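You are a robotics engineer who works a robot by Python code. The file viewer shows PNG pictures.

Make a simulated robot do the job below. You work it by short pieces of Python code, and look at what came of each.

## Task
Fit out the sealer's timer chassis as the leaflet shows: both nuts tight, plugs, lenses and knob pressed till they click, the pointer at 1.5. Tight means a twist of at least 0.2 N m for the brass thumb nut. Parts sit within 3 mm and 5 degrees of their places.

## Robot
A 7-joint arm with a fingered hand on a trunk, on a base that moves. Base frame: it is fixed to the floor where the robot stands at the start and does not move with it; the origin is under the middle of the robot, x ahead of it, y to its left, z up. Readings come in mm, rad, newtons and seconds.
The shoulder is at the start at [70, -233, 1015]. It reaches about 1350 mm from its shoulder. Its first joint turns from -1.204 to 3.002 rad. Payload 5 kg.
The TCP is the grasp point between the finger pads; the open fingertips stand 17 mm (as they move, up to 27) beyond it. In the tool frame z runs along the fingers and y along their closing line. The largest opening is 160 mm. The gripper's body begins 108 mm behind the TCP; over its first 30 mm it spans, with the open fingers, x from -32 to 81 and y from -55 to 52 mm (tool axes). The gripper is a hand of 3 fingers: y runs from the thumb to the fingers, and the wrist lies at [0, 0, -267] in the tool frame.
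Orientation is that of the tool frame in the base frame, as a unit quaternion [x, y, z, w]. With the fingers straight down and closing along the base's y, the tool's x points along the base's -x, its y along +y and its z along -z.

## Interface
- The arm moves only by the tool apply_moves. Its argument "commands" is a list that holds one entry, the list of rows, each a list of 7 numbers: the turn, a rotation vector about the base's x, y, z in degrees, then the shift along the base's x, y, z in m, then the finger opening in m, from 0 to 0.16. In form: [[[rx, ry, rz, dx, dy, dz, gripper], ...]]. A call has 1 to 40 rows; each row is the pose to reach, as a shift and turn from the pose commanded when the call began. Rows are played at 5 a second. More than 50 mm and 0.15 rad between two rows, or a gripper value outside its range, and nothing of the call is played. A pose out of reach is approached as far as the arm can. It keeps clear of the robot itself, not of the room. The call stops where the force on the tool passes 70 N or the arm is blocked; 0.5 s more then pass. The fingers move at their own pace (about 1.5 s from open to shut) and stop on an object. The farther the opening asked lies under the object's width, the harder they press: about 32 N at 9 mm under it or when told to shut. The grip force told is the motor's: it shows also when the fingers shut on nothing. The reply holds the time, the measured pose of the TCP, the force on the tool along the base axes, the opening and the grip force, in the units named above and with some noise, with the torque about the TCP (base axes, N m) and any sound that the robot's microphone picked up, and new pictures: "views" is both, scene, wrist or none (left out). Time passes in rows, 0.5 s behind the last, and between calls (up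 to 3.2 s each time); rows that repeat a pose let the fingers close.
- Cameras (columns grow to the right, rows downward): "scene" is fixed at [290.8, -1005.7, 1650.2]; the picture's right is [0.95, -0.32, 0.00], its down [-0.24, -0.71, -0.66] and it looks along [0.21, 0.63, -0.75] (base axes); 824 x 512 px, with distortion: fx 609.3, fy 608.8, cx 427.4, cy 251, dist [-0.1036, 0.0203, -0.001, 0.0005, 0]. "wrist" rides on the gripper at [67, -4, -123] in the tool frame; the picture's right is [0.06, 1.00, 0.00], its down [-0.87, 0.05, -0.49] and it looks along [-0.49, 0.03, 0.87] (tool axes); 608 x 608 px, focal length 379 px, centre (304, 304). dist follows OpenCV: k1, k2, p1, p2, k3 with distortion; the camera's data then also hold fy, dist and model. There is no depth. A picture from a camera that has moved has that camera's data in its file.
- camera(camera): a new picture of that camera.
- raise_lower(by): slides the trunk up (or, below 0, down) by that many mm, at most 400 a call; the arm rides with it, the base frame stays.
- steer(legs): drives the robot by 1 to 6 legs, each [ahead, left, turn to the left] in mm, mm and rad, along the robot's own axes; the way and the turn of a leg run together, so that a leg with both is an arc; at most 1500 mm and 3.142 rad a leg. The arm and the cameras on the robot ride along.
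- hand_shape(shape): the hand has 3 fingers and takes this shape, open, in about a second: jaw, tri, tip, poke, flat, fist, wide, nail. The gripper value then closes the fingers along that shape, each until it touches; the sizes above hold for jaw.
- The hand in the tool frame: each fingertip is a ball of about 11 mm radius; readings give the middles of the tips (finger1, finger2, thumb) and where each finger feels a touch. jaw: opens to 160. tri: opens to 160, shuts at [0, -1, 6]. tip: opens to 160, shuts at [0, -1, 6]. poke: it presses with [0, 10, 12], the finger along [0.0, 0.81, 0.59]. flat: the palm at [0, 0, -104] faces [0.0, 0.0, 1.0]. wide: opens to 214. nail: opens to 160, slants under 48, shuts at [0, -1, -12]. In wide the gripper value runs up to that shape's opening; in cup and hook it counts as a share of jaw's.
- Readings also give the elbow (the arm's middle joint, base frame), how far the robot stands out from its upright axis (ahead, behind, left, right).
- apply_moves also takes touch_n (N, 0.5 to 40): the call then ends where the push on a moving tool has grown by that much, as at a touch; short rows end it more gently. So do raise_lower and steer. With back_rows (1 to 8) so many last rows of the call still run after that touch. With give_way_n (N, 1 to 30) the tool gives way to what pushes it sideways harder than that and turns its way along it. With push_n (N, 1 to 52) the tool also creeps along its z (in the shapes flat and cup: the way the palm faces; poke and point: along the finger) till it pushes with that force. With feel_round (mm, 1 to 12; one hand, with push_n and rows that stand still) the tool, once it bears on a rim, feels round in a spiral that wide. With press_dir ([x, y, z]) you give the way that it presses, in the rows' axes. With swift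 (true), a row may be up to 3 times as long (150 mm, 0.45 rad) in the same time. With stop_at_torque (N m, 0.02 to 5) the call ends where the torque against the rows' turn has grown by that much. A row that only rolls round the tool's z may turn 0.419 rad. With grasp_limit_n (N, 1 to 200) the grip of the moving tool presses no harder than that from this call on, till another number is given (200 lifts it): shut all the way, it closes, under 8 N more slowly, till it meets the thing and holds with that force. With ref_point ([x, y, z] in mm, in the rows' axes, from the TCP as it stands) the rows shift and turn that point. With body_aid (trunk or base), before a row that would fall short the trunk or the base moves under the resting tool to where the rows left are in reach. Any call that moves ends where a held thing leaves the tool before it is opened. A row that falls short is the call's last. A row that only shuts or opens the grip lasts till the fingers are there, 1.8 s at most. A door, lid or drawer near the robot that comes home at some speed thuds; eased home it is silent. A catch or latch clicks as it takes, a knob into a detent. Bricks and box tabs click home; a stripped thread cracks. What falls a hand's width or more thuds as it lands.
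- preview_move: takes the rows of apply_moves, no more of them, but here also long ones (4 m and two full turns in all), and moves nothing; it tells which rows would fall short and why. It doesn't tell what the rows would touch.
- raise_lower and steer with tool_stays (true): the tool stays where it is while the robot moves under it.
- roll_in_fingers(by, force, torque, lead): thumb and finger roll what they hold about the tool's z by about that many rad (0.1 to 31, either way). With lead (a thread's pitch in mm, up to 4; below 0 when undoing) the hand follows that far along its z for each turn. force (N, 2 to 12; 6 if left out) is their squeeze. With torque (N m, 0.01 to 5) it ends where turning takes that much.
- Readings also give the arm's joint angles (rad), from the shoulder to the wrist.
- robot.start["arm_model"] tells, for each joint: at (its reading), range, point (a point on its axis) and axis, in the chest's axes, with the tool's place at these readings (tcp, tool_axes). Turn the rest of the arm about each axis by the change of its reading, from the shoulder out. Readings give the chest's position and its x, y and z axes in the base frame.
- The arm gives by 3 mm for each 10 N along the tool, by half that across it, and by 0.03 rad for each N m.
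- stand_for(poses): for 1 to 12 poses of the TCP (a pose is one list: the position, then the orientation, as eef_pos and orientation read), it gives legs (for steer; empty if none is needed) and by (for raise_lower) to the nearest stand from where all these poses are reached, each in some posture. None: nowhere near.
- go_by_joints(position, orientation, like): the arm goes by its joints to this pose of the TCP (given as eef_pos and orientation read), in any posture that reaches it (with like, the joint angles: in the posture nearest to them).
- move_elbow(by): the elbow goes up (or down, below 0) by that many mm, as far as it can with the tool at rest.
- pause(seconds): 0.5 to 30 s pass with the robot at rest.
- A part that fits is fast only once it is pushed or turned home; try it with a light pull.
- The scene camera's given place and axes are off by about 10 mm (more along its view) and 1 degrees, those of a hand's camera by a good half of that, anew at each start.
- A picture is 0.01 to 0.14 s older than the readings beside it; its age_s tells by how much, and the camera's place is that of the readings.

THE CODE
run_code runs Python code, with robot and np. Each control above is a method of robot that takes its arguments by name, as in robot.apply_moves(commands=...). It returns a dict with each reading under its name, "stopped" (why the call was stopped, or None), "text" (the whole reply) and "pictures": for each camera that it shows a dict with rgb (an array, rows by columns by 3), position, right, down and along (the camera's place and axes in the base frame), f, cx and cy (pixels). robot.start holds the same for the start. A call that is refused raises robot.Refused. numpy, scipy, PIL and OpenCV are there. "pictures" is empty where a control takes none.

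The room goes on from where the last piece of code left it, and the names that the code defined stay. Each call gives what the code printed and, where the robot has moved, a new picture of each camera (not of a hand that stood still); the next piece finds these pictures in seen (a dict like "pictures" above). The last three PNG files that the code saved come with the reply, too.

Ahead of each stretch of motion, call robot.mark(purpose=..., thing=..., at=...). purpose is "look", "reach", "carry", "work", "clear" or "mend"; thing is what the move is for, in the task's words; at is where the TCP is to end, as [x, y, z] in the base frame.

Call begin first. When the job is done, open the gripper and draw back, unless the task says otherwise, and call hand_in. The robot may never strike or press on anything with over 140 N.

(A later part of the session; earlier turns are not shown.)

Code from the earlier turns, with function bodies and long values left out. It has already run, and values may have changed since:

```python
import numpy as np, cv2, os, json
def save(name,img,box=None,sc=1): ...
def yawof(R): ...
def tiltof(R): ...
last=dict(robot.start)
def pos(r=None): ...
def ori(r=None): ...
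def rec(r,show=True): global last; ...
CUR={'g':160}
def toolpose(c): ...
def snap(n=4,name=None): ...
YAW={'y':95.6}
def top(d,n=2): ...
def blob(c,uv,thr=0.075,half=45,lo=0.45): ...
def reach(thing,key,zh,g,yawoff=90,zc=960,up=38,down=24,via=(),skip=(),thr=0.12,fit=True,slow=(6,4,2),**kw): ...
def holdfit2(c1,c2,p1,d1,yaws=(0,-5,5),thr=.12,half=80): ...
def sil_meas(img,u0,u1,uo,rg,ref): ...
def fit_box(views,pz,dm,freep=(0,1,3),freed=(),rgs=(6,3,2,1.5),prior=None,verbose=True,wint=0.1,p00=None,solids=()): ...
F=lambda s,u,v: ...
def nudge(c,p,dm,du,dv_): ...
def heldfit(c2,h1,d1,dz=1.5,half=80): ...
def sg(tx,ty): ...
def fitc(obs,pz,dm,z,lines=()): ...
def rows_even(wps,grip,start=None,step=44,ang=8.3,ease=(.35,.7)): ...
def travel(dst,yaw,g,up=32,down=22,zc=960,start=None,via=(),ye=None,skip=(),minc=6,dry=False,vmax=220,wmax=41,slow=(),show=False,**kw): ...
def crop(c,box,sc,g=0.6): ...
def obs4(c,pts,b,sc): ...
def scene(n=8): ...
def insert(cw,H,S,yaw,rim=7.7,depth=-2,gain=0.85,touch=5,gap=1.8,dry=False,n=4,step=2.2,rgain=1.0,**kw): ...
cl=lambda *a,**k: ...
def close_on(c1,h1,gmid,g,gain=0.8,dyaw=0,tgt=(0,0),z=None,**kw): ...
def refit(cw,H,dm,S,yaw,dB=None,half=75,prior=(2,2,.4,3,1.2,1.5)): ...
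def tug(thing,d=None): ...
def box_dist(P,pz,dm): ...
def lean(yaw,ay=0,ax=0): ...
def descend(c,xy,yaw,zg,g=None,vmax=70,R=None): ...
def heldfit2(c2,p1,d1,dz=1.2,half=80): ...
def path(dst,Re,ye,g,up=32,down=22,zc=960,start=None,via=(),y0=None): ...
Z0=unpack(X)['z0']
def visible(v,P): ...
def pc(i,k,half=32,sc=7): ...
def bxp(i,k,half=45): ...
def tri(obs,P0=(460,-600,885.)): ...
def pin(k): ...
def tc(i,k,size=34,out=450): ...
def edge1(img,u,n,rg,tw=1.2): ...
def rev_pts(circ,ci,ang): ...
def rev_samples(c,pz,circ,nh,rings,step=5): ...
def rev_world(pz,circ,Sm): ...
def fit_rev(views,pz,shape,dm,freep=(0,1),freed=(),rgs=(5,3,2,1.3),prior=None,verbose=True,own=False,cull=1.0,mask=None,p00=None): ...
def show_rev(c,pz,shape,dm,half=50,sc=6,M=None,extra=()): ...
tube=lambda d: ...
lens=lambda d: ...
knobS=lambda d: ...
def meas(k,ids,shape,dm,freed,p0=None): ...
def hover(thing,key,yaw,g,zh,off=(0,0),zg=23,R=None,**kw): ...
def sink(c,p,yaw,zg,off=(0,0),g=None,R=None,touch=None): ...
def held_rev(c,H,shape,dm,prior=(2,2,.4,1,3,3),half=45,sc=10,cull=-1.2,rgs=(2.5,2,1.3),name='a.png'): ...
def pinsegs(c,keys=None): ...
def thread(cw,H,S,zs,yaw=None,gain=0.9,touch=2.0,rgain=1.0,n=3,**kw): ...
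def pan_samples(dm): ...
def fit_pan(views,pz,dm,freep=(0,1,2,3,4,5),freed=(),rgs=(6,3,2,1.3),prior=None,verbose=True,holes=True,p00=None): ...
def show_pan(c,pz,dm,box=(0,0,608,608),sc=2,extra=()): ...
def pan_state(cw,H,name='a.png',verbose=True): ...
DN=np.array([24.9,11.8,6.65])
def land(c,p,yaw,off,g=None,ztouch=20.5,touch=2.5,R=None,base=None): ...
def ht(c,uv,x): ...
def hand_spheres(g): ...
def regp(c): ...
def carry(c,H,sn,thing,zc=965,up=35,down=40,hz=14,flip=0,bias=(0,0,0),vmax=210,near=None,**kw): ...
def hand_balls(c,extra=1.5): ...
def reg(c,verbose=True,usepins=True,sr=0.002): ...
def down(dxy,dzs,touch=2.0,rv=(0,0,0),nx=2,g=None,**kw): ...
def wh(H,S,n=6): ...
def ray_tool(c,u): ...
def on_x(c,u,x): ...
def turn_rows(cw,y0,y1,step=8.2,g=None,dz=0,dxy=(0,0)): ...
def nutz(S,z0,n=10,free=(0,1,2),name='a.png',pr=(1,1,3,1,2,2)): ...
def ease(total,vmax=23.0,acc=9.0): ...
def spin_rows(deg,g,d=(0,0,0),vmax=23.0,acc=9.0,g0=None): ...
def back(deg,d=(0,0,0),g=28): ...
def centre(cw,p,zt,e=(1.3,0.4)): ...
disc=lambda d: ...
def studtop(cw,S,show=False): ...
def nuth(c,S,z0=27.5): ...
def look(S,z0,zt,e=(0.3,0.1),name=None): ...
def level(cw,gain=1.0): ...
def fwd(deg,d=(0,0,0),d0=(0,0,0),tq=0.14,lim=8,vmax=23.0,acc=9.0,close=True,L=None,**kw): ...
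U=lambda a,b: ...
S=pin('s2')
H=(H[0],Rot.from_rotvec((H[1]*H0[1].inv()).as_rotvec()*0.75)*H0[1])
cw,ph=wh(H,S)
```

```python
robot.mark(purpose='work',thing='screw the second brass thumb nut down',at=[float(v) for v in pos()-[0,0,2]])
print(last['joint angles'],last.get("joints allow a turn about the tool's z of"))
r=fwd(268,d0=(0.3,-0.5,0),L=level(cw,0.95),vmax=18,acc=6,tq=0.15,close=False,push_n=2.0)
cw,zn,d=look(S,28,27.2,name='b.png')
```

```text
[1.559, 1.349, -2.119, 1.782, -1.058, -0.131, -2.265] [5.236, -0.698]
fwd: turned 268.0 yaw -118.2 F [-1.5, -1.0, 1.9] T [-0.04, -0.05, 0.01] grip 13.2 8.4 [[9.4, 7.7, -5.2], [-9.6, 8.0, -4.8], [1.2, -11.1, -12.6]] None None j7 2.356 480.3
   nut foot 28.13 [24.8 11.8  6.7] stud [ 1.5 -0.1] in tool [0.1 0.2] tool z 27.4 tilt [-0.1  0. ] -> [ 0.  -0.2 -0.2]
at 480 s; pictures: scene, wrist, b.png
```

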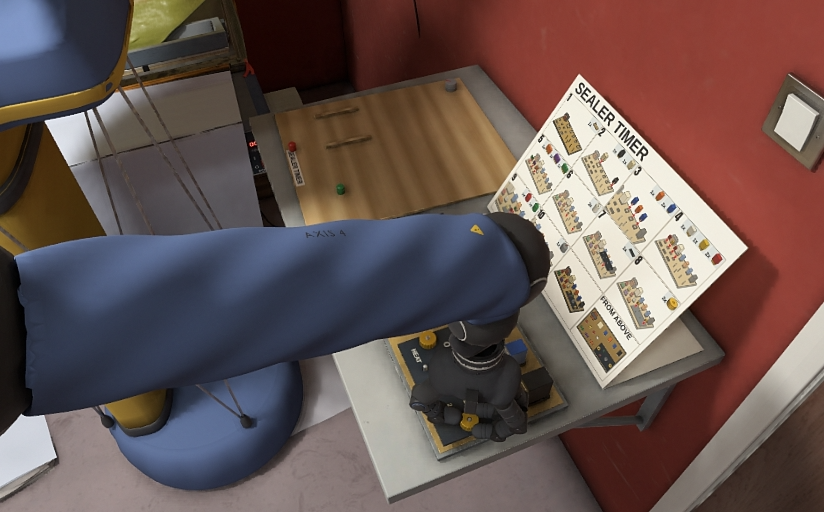

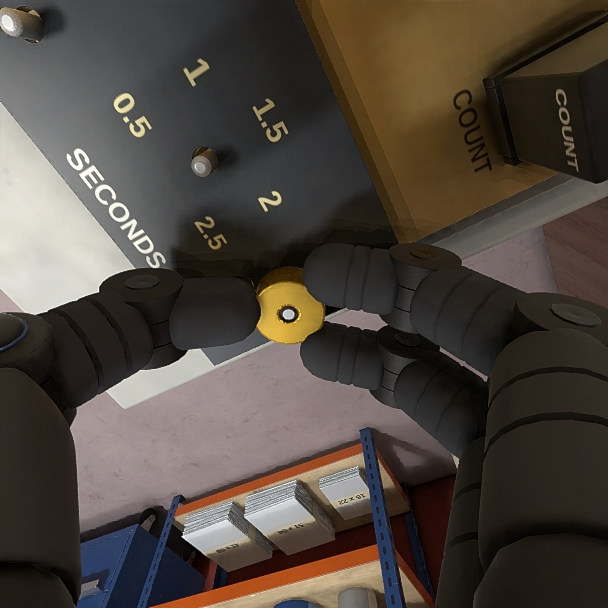

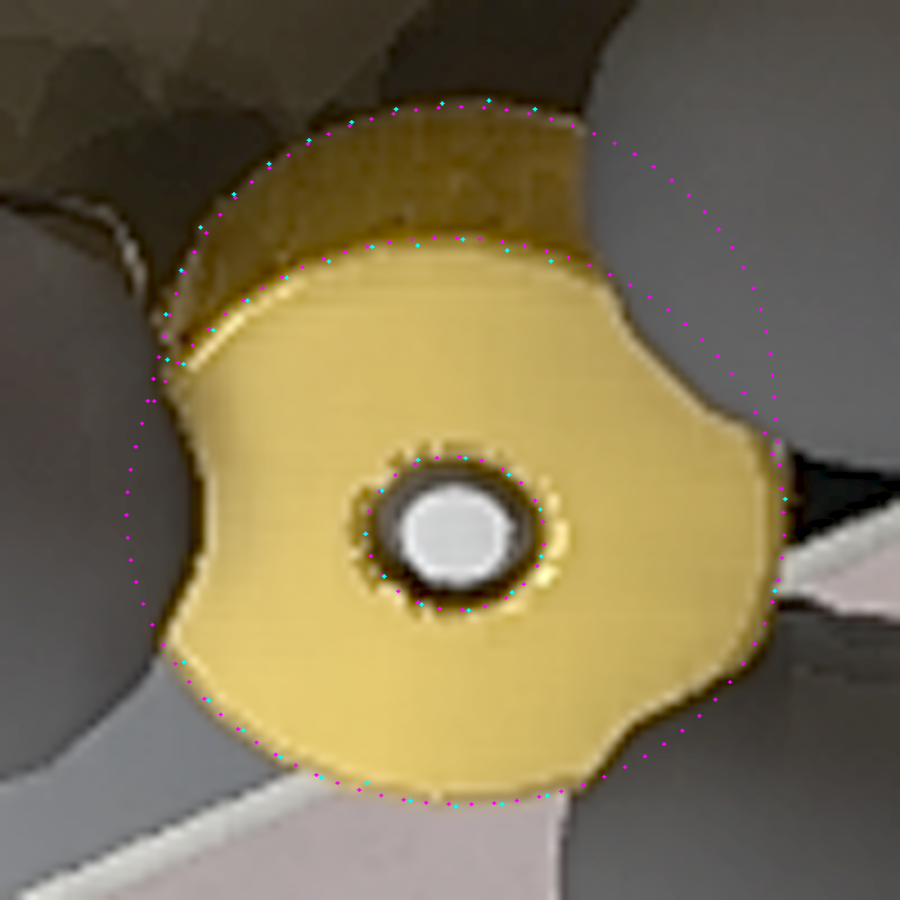

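```python
def back(deg,g=26,lift=1.6,d=(0,0,0)):
    ax=-ori().apply([0,0,1]);A=ease(deg);n=len(A);d=np.array(d,float)
    rows=[[0,0,0,0,0,0,g/1000]]+[[float(x) for x in [*(ax*a),*((d*a/deg+[0,0,lift*min(1,(i+1)/2,(n-1-i)/2)])/1000),g/1000]] for i,a in enumerate(A)]
    r=robot.apply_moves(commands=[rows],stop_at_torque=0.15);rec(r,False);CUR['g']=g;YAW['y']=yawof(ori())
    print('back: yaw',round(YAW['y'],1),'F',r['contact_force'],'T',r['torque'],r.get('touch'),r.get('heard'),r['stopped'],'j7',r['joint angles'][6],r['elbow'],r['clock']);return r
S=pin('s2')+[1.3,-0.1,0]
r=back(276,d=(0,0,0.6));cw,zn,d=look(S,zn,27.4,name='a.png')
if not r['stopped']:
    r=fwd(280,d0=np.clip(d*[0.6,0.6,0.7],-1,1),L=level(cw,0.7),d=(0,0,-0.5));cw,zn,d=look(S,zn-0.7,27.2,name='b.png')
```

```text
back: yaw 158.1 F [0.8, 0.0, 0.5] T [0.02, 0.04, 0.01] None None None j7 -2.457 [106.7, -778.4, 1450.5] 484.9
   nut foot 28.13 [23.7 11.8  6.8] stud [0.4 0.1] in tool [0.4 0.5] tool z 27.3 tilt [-0.3  0.1] -> [-0.1 -0.4  0.1]
fwd: turned 280.2 yaw -122.1 F [0.8, -1.0, 0.3] T [0.04, -0.06, 0.0] grip 10.4 5.4 [[8.8, 6.7, -3.7], [-9.2, 7.1, -8.9], [-0.5, -11.8, -12.4]] None None j7 2.414 489.8
   nut foot 27.33 [24.1 11.8  6.8] stud [-1. -0.] in tool [ 2.1 -0.3] tool z 24.3 tilt [0.2 0.3] -> [0.6 1.7 2.9]
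at 490 s; pictures: scene, wrist, a.png, b.png
```

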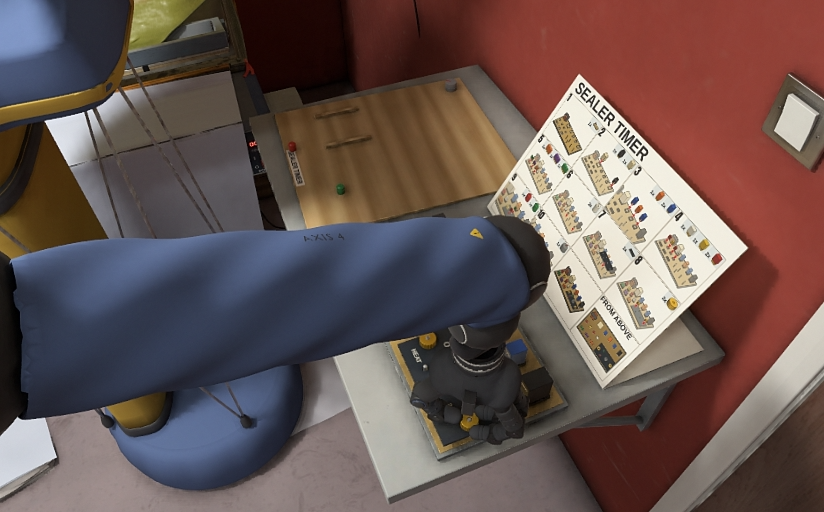

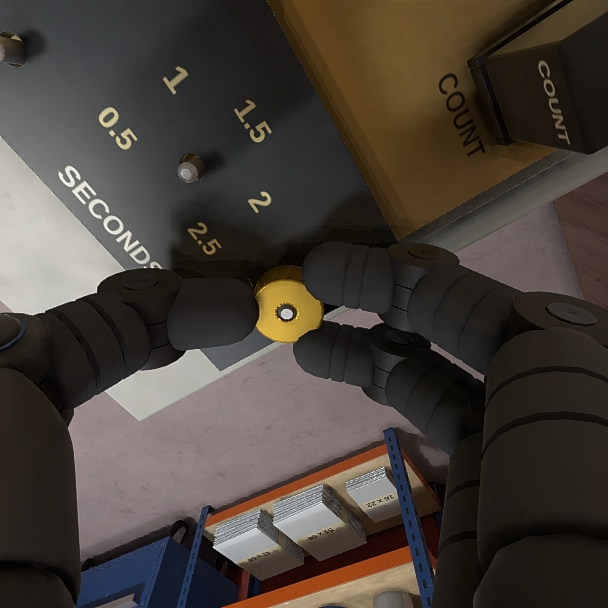

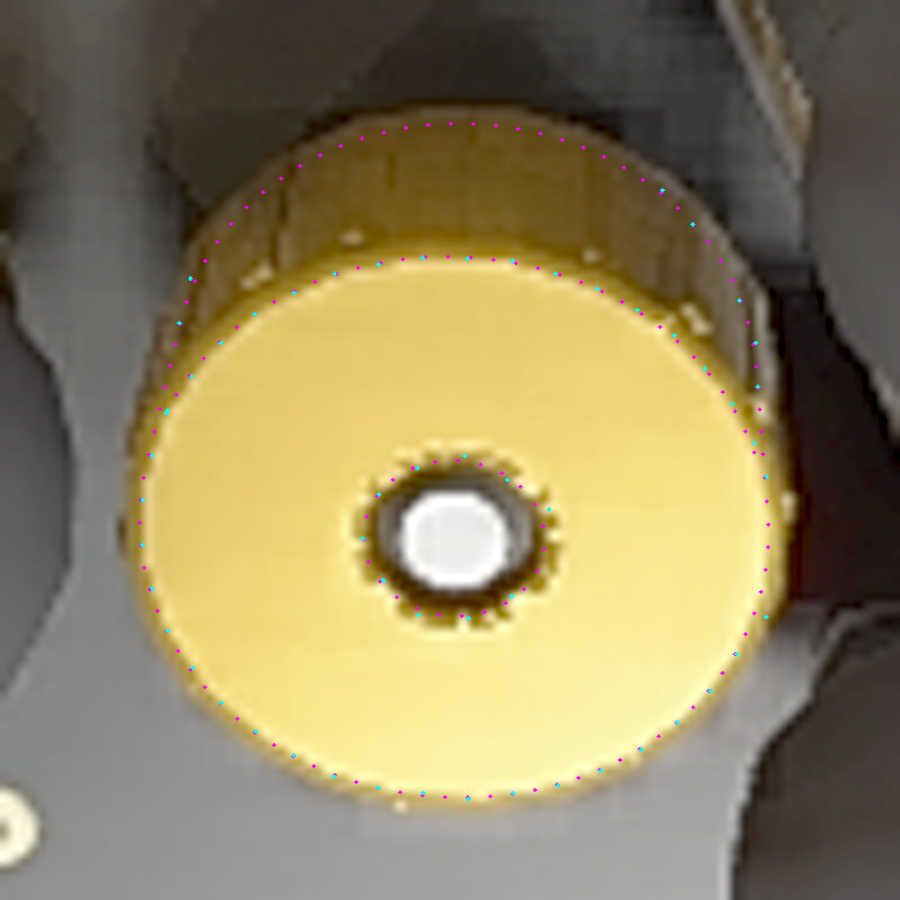

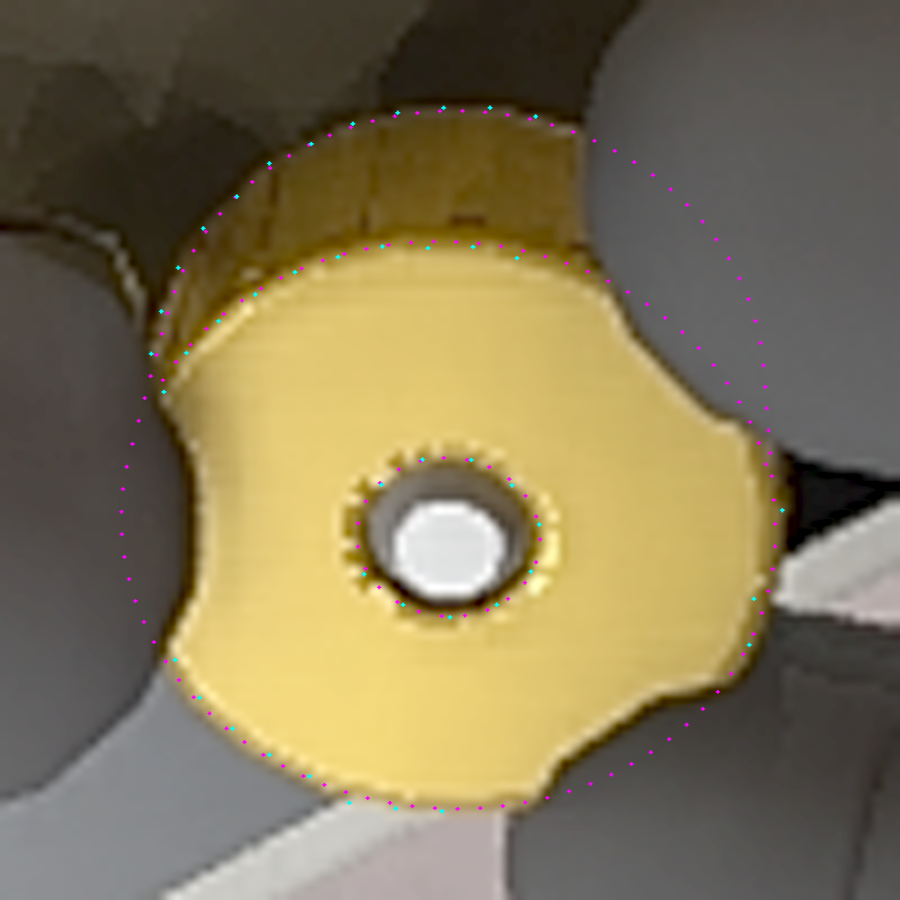

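```python
print(pos()-[0,0,Z0])
def cycle(zt=27.2,**kw):
    global cw,zn,d,r
    r=back(280,d=(0,0,np.clip(zt+0.5-(pos()[2]-Z0),0,0.8)));cw,zn,d=look(S,zn,zt,name='a.png');print('   rd z',round(pos()[2]-Z0,1))
    if r['stopped']: return False
    r=fwd(280,d0=np.clip(d*[0.6,0.6,0.7],-1,1),L=level(cw,0.6),d=(0,0,-0.4),**kw);cw,zn,d=look(S,zn-0.7,zt,name='b.png');print('   rd z',round(pos()[2]-Z0,1))
    return not r['stopped']
cycle(27.2) and cycle(27.0)
```

```text
[ 460.5   -672.4     27.281]
back: yaw 158.0 F [-0.4, 0.0, 0.5] T [-0.04, -0.01, 0.03] None None None j7 -2.457 [100.5, -782.8, 1450.6] 494.2
   nut foot 27.37 [23.7 11.8  7. ] stud [0.3 0.1] in tool [ 1.3 -0.5] tool z 27.0 tilt [-0.3  0.5] -> [1.2 0.2 0.2]
   rd z 26.5
fwd: turned 280.2 yaw -122.3 F [-0.3, -0.4, 0.8] T [-0.05, -0.07, 0.01] grip 10.8 5.4 [[8.5, 7.2, -4.1], [-9.2, 7.1, -3.7], [0.0, -12.2, -12.5]] None None j7 2.419 498.6
   nut foot 26.14 [24.7 11.8  6.5] stud [0.2 0.2] in tool [ 0.4 -1. ] tool z 27.6 tilt [0.  0.4] -> [-0.9  0.7 -0.4]
   rd z 27.8
back: yaw 158.4 F [-0.2, -0.5, 0.3] T [0.04, -0.01, -0.01] None None None j7 -2.464 [102.0, -782.8, 1450.9] 503.1
   nut foot 26.18 [23.3 11.8  6.3] stud [-1.  -0.2] in tool [3.3 0.4] tool z 23.1 tilt [-0.1  0.3] -> [ 2.7 -1.4  3.9]
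   rd z 29.0
fwd: turned 280.5 yaw -122.1 F [-1.0, 2.7, 0.6] T [0.03, 0.02, 0.04] grip 11.1 8.2 [[9.1, 4.9, -5.3], [-8.2, 8.0, -5.4], [0.3, -13.2, -10.4]] None None j7 2.416 507.6
   nut foot 25.79 [24.8 11.8  6.8] stud [0.3 0.1] in tool [-1.2 -0.8] tool z 28.0 tilt [0.  0.5] -> [-1.5 -0.8 -1. ]
   rd z 28.9
at 508 s; pictures: scene, wrist, a.png, b.png
```

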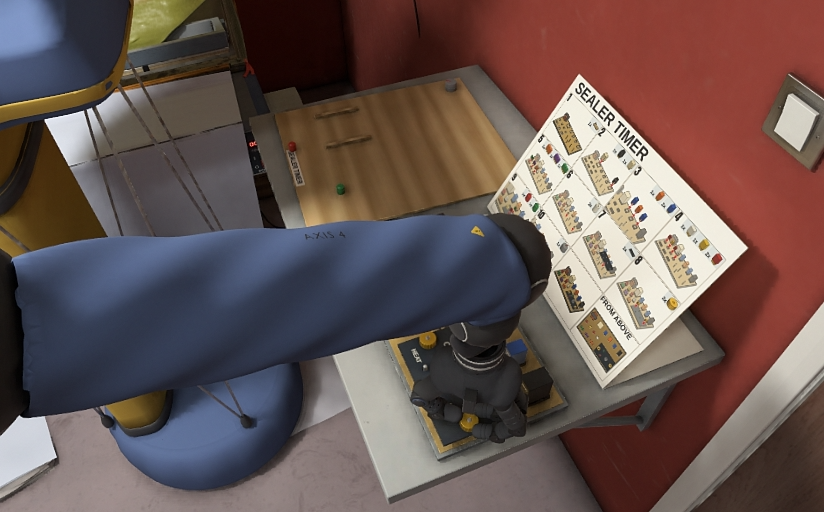

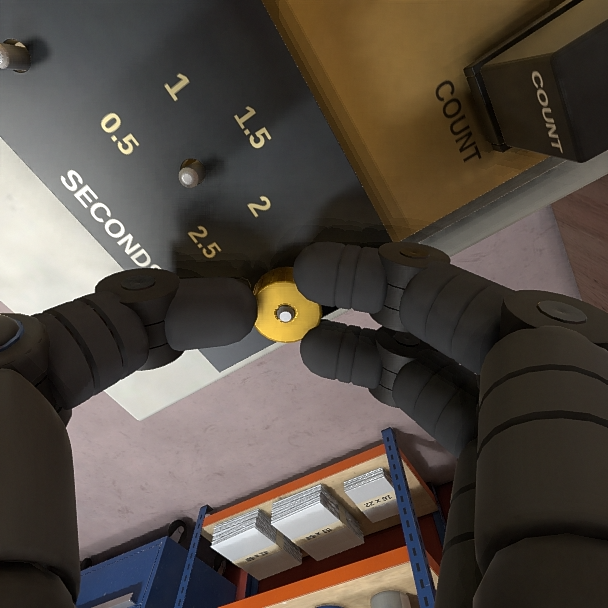

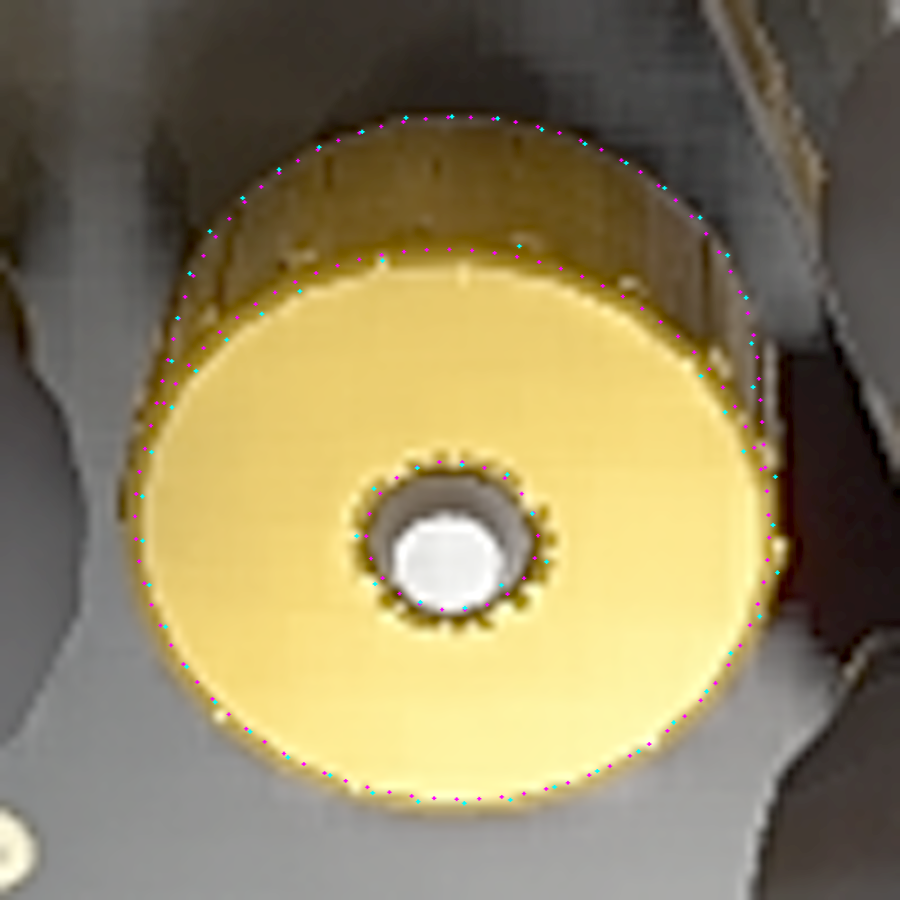

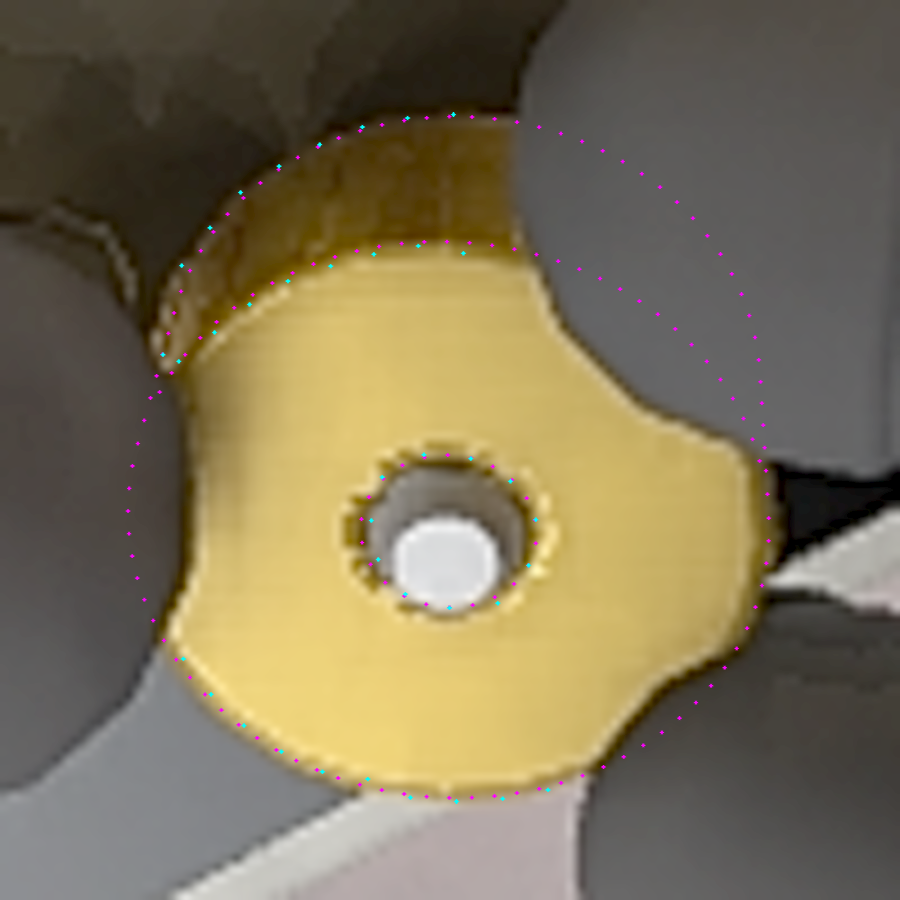

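```python
def look(S,z0,zt,e=(0.3,0.1),name=None):
    c=snap(6);cw=c;tp,tR=toolpose(cw);S_=np.r_[tp[:2],Z0+0.3];P,ax=studtop(cw,S_);p=np.r_[P[:2],S_[2]+z0,0,0,0]
    p,dm=fit_rev([cw],p,tube,DN,freep=(2,),freed=(0,2),rgs=(3,2,1.3),prior=[1,1,5,1,2,2],cull=-1.0,verbose=False)
    h=tR.inv().apply(P-tp);d=tR.apply([h[0]-e[0],h[1]-e[1],0]);d[2]=S_[2]+zt-tp[2]
    print('   nut foot',round(p[2]-S_[2],2),dm.round(1),'in tool',h[:2].round(1),'tool z',round(tp[2]-S_[2],1),'tilt',tiltof(tR).round(1),'->',d.round(1))
    if name: save(name,show_rev(cw,p,tube,dm,50,9,fit_rev.MS[0]))
    return cw,p[2]-S_[2],d
zn=25.8
r=back(280,d=(-0.8,-0.1,-0.5),lift=0.8);cw,zn,d=look(S,zn,27.0,name='a.png')
if not r['stopped']:
    r=fwd(280,d0=np.clip(d*[0.6,0.6,0.7],-1,1),L=level(cw,0.6),d=(0,0,-0.4));cw,zn,d=look(S,zn-0.7,27,name='b.png')
```

```text
back: yaw 158.4 F [-0.2, 0.1, 0.6] T [-0.01, 0.0, -0.02] None None None j7 -2.466 [104.2, -779.6, 1448.8] 512.1
   nut foot 25.91 [23.8 11.8  7. ] in tool [-0.5 -0.7] tool z 27.6 tilt [-0.2  0.5] -> [-0.4  1.1 -0.6]
fwd: turned 280.7 yaw -122.3 F [-1.6, 0.9, 0.4] T [-0.02, -0.05, 0.0] grip 11.8 8.1 [[9.1, 7.4, -3.8], [-9.1, 6.0, -4.4], [-0.1, -12.2, -10.7]] None None j7 2.41 516.9
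   nut foot 25.21 [25.  11.8  7. ] in tool [ 0.2 -1.2] tool z 27.1 tilt [0.1 0.4] -> [-1.2  0.6 -0.1]
at 517 s; pictures: scene, wrist, a.png, b.png
```

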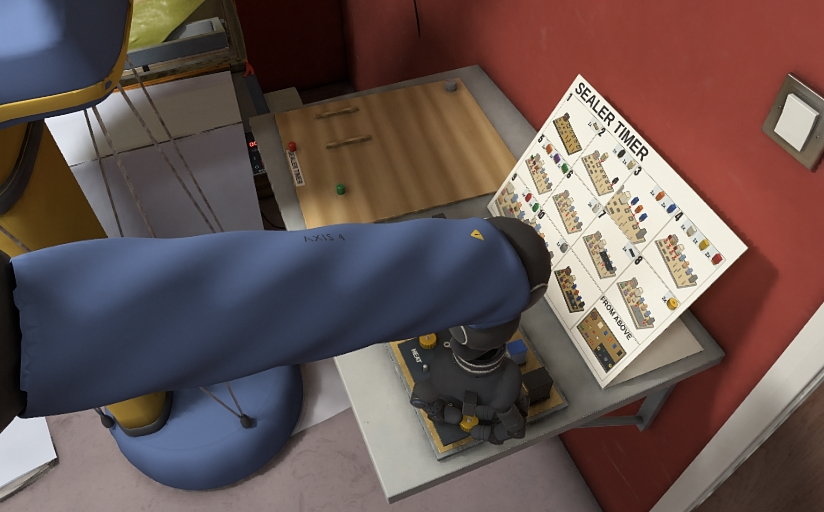

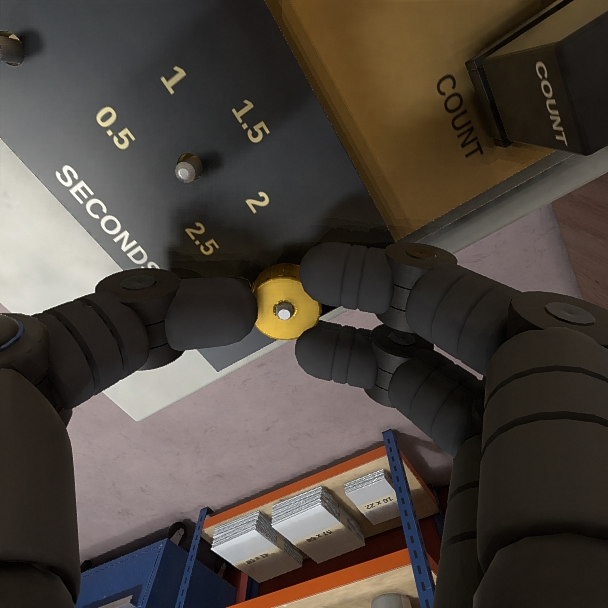

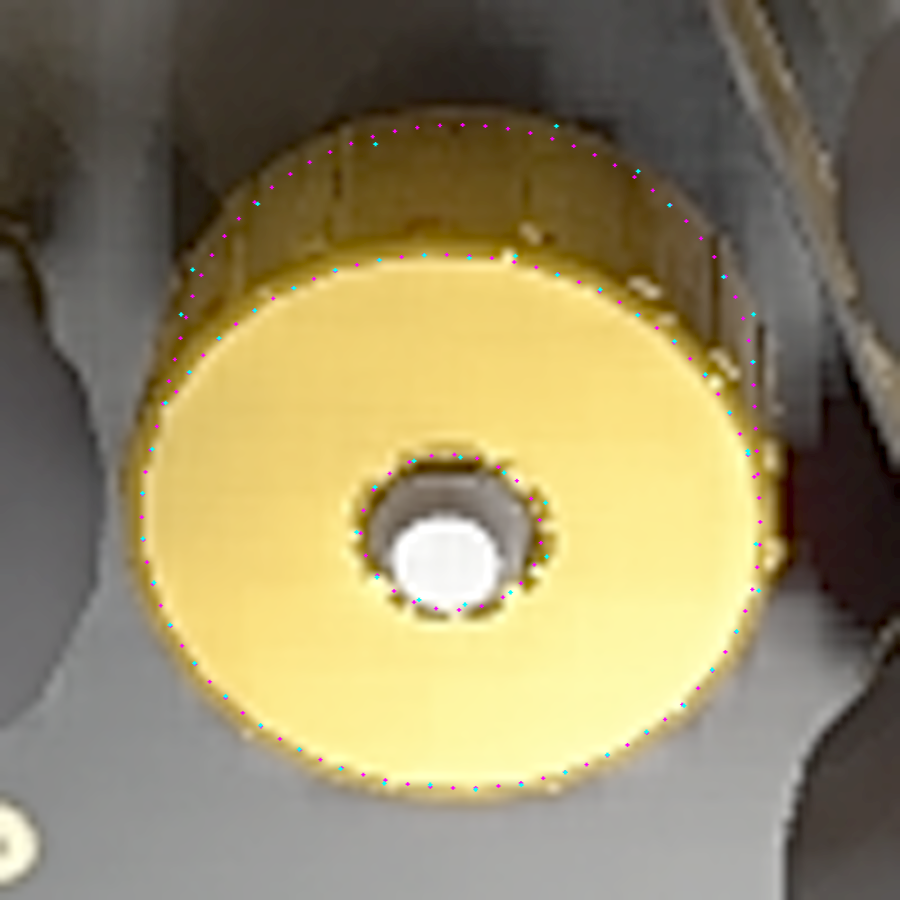

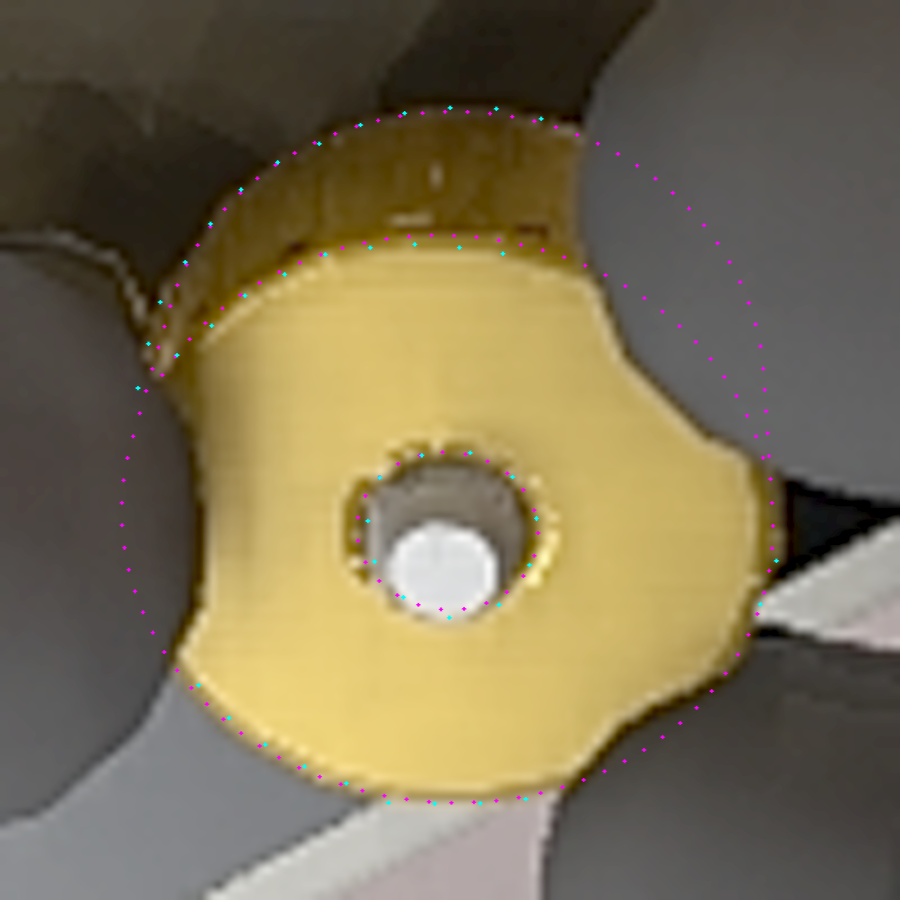

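```python
r=back(280,d=(-0.6,0.0,-0.2),lift=1.2);cw,zn,d=look(S,zn,26.4,name='a.png')
if not r['stopped']:
    robot.mark(purpose='work',thing='tighten the second brass thumb nut',at=[float(v) for v in pos()])
    r=fwd(280,d0=np.clip(d*[0.6,0.6,0.7],-1,1),L=level(cw,0.6),d=(0,0,-0.2),vmax=11,acc=6,tq=0.22,lim=30);cw,zn,d=look(S,24.5,27,name='b.png');print(r['text'])
```

```text
back: yaw 158.1 F [-0.2, -0.4, -0.6] T [-0.02, -0.04, -0.01] None None None j7 -2.464 [101.4, -780.8, 1446.4] 521.3
   nut foot 25.22 [23.9 11.8  7.1] in tool [ 1.2 -0.9] tool z 27.0 tilt [0.2 0.4] -> [ 1.2  0.6 -0.6]
fwd: turned 245.1 yaw -87.0 F [-11.9, -4.8, 0.3] T [0.24, -0.06, 0.08] grip 0.1 30.5 [None, [-10.5, 6.3, -5.2], [2.9, -5.0, -6.8]] None stopped in row 27: the torque grew by the amount asked; the commanded pose is now the measured one j7 1.798 529.7
   nut foot 27.09 [22.3 11.8  6.8] in tool [2.7 0.6] tool z 26.3 tilt [-0.7  0.9] -> [0.4 2.5 0.7]
clock: 529.7
eef_pos: [454.1, -672.9, 879.6]
orientation: [0.688, 0.725, 0.002, -0.009]
contact_force: [-11.9, -4.8, 0.3]
torque: [0.24, -0.06, 0.08]
grip_width: 0.1
grip_force: 30.5
shape: nail
fingertips: [[15.8, -5.9, -18.8], [-15.4, 5.0, -10.9], [0.2, -10.2, -14.5]]
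touch: [-, [-10.5, 6.3, -5.2], [2.9, -5.0, -6.8]]
joint angles: [1.157, 1.398, -1.648, 1.772, -1.115, -0.15, 1.798]
elbow: [89.8, -781.3, 1439.0]
joints allow a turn about the tool's z of: [1.222, -4.712]
trunk travel left (down, up): [-884.0, 56.0]
robot x, y, heading: [-49.8, 8.0, -0.06]
stands out: [619.0, 280.0, 280.0, 869.0]
chest position: [-48.9, -1.3, 1493.4]
chest axes: [[0.9983, -0.0588, -0.0017], [0.0589, 0.9982, 0.0071], [0.0013, -0.0071, 1.0]]
stops so far: 1
stopped in row 27: the torque grew by the amount asked; the commanded pose is now the measured one
at 530 s; pictures: scene, wrist, a.png, b.png
```

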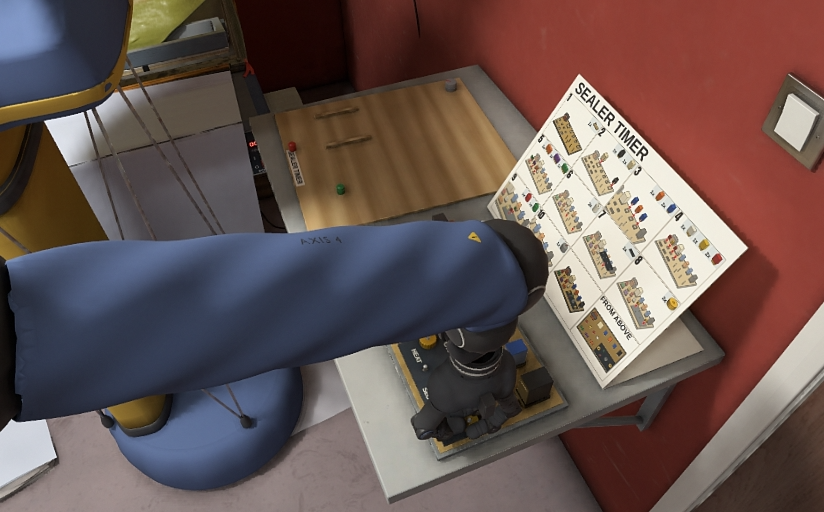

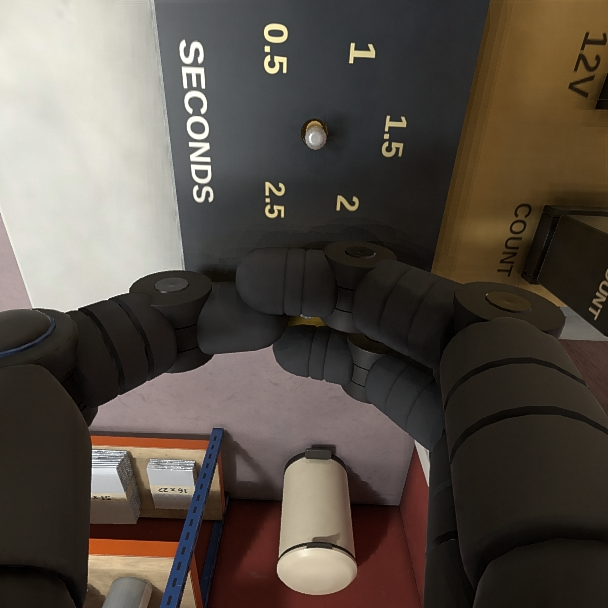

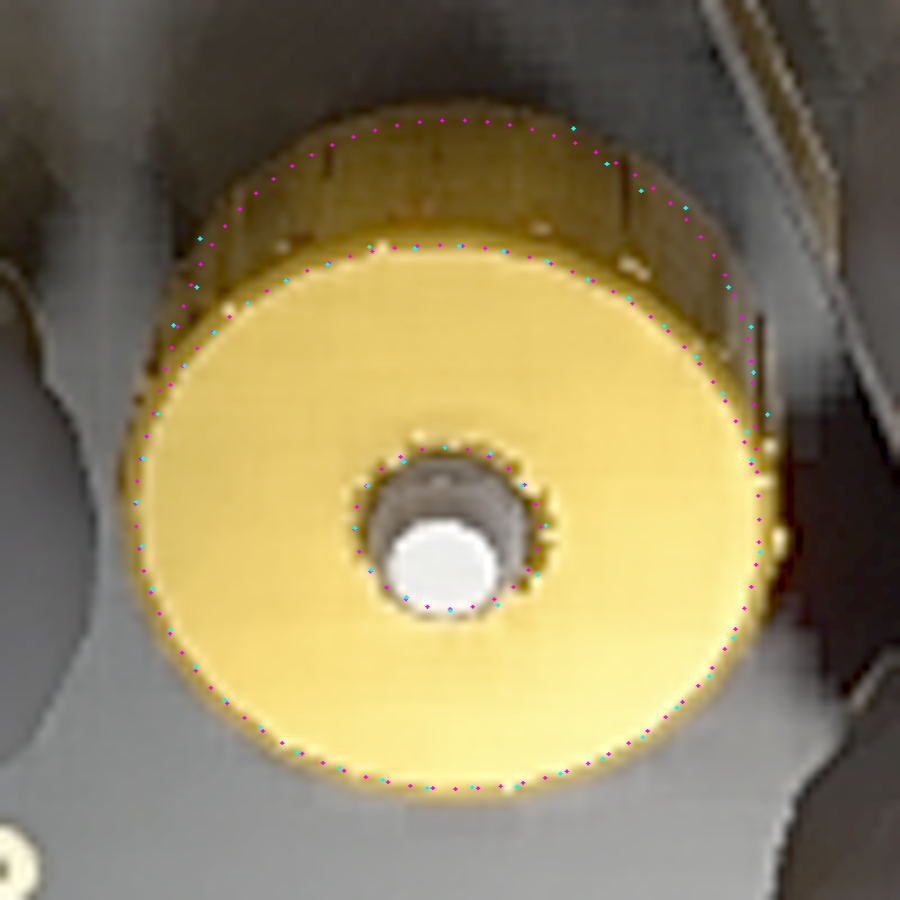

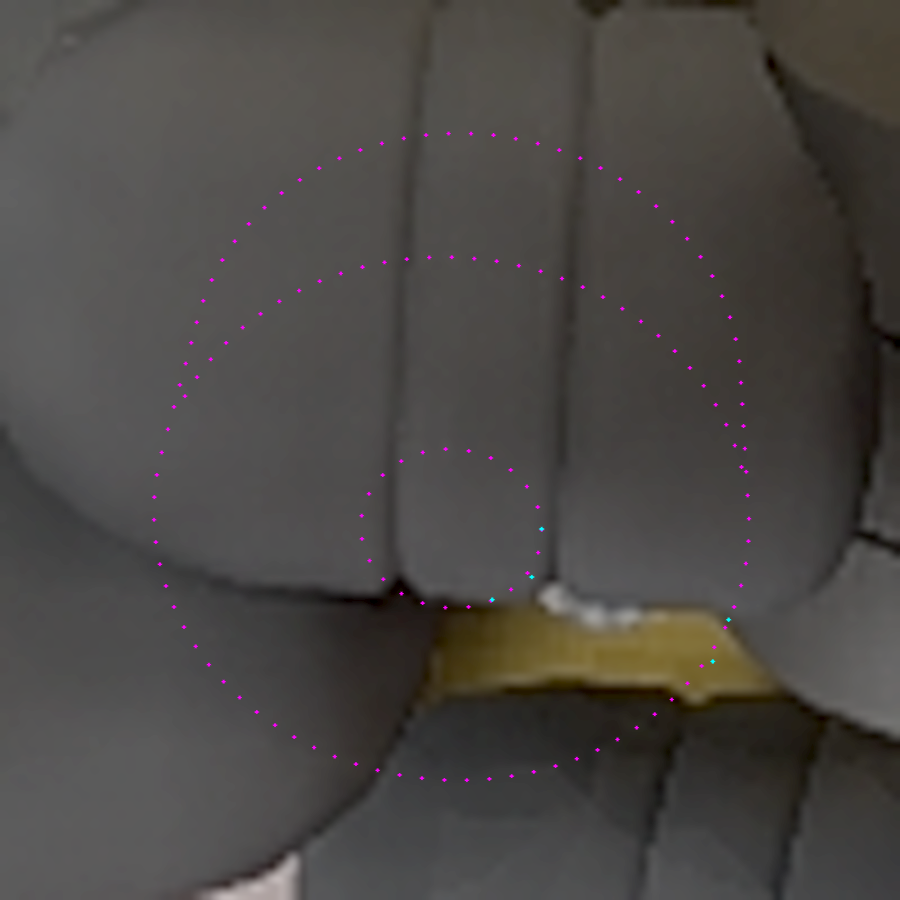

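```python
robot.mark(purpose='mend',thing='grip the second brass thumb nut anew',at=[460.5,-672.0,float(Z0+25)])
rows=[[0,0,0,0,0,0,0.034],[0,0,5,0.003,0.0003,0,0.034],[0,0,13,0.0058,0.0007,0,0.032]]
r=robot.apply_moves(commands=[rows],grasp_limit_n=8);rec(r,False);CUR['g']=32;YAW['y']=yawof(ori())
print(r['contact_force'],r['torque'],r.get('touch'),r['stopped'],r.get('heard'),r['fingertips'],pos(),YAW)
cw,zn,d=look(S,24.5,25,name='b.png')
cw_=reg(cw);print((toolpose(cw_)[0]-S).round(1))
```

```text
[0.4, -0.5, 1.3] [0.02, -0.01, 0.02] None None None [[14.5, 29.5, -11.6], [-14.3, 27.4, -11.9], [-0.5, -28.2, -13.6]] [ 464.1 -669.9  879.1] {'y': np.float64(-73.73979529168804)}
   nut foot 24.77 [25.2 11.8  6.5] in tool [-0.4 -2.7] tool z 26.5 tilt [-0.2  0.2] -> [-2.5 -1.4 -1.5]
reg n 29 pins 7 dv [-0.02 -0.05  0.13  0.76 -1.2  -1.39] sd [0.06 0.14 0.12] med 0.09
[ 2.6  0.9 25.4]
at 532 s; pictures: scene, wrist, b.png
```

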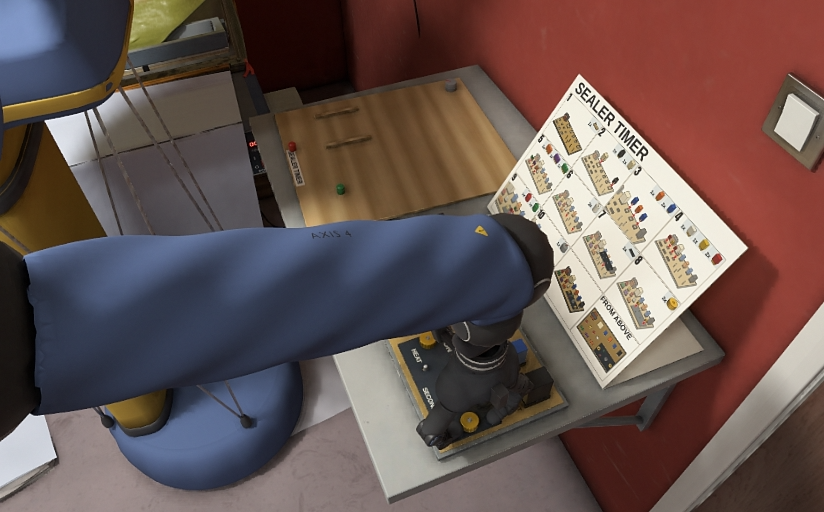

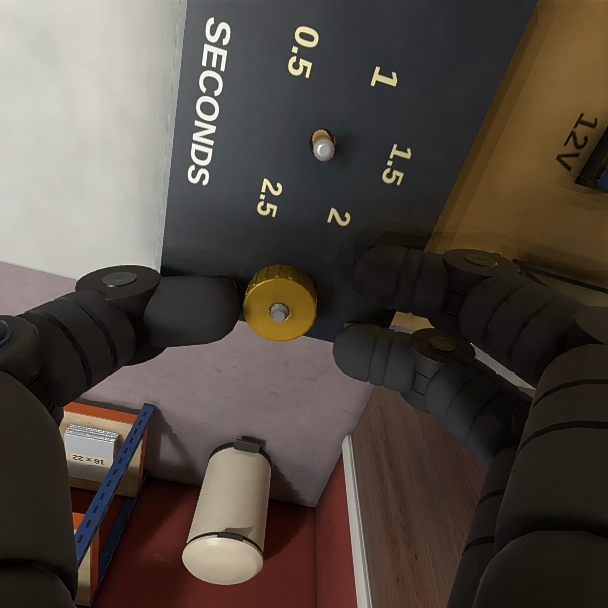

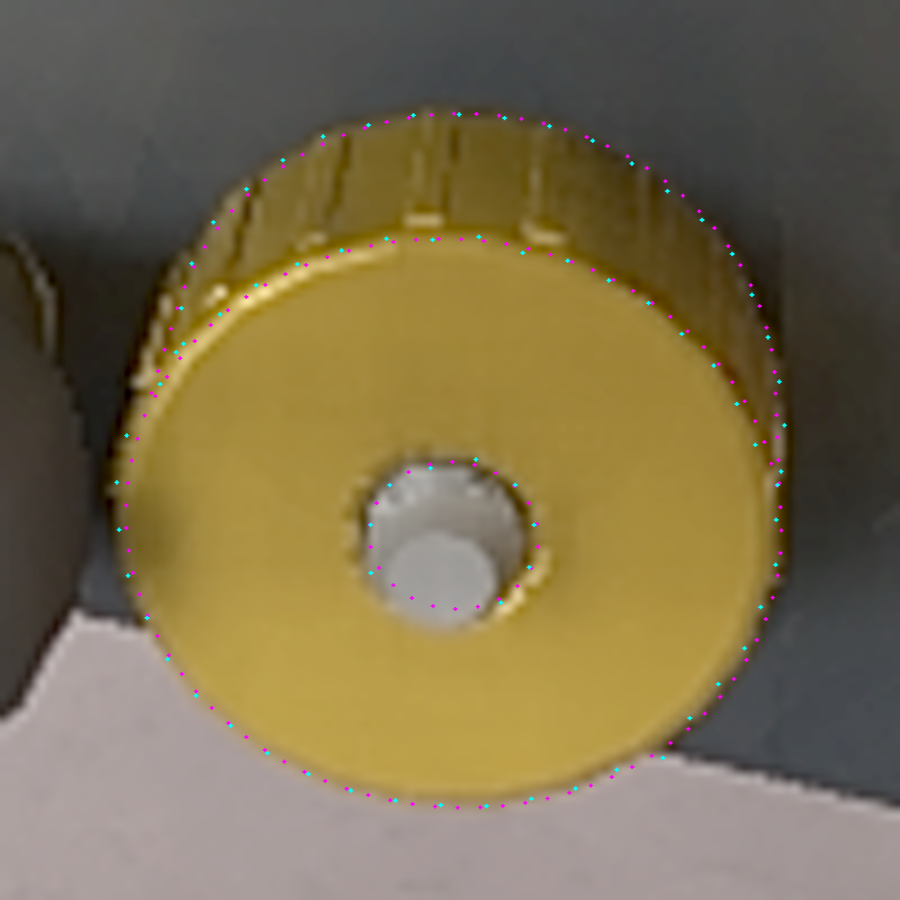

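```python
tp,tR=toolpose(cw);d=tR.apply([-0.4-0.9,-2.7-0.4,0]);d[2]=-0.5;print(d)
rows=[[0,0,a,*(d*s/1000),g] for a,s,g in ((6,0.5,0.031),(15,0.9,0.028),(20,1,0.024))]
r=robot.apply_moves(commands=[[[float(v) for v in rw] for rw in rows]]);rec(r,False);CUR['g']=24;YAW['y']=yawof(ori())
print(r['contact_force'],r['torque'],r.get('touch'));cw,zn,d=look(S,24.5,25.6,e=(0.9,0.4),name='a.png')
robot.mark(purpose='work',thing='tighten the second brass thumb nut',at=[float(v) for v in pos()])
r=fwd(24,d0=np.r_[np.clip(d[:2]*0.7,-1,1),0],vmax=2.5,acc=2.5,tq=0.27,lim=22);print(r['fingertips'])
cw,zn,d=look(S,24.5,25.6,e=(0.9,0.4),name='b.png')
```

```text
[-2.613 -2.115 -0.5  ]
[0.4, 0.2, 0.1] [0.02, 0.0, 0.01] None
   nut foot 26.08 [24.3 11.8  6.9] in tool [ 2.2 -0.1] tool z 26.4 tilt [-0.6 -0. ] -> [-1.1  0.8 -0.8]
fwd: turned 20.3 yaw -73.7 F [-1.4, 0.0, 0.9] T [0.0, -0.07, 0.19] grip 11.5 22.2 [[8.5, 6.0, -1.8], [-9.0, 8.0, -2.9], [1.3, -11.6, -10.5]] None stopped in row 12: the torque grew by the amount asked; the commanded pose is now the measured one j7 1.574 537.0
[[14.8, 13.5, -12.0], [-14.5, 15.6, -10.9], [0.1, -19.9, -15.1]]
   nut foot 24.85 [24.7 11.8  7.4] in tool [-0.6 -0.6] tool z 25.2 tilt [0.  0.2] -> [-0.6 -1.7  0.4]
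at 537 s; pictures: scene, wrist, a.png, b.png
```

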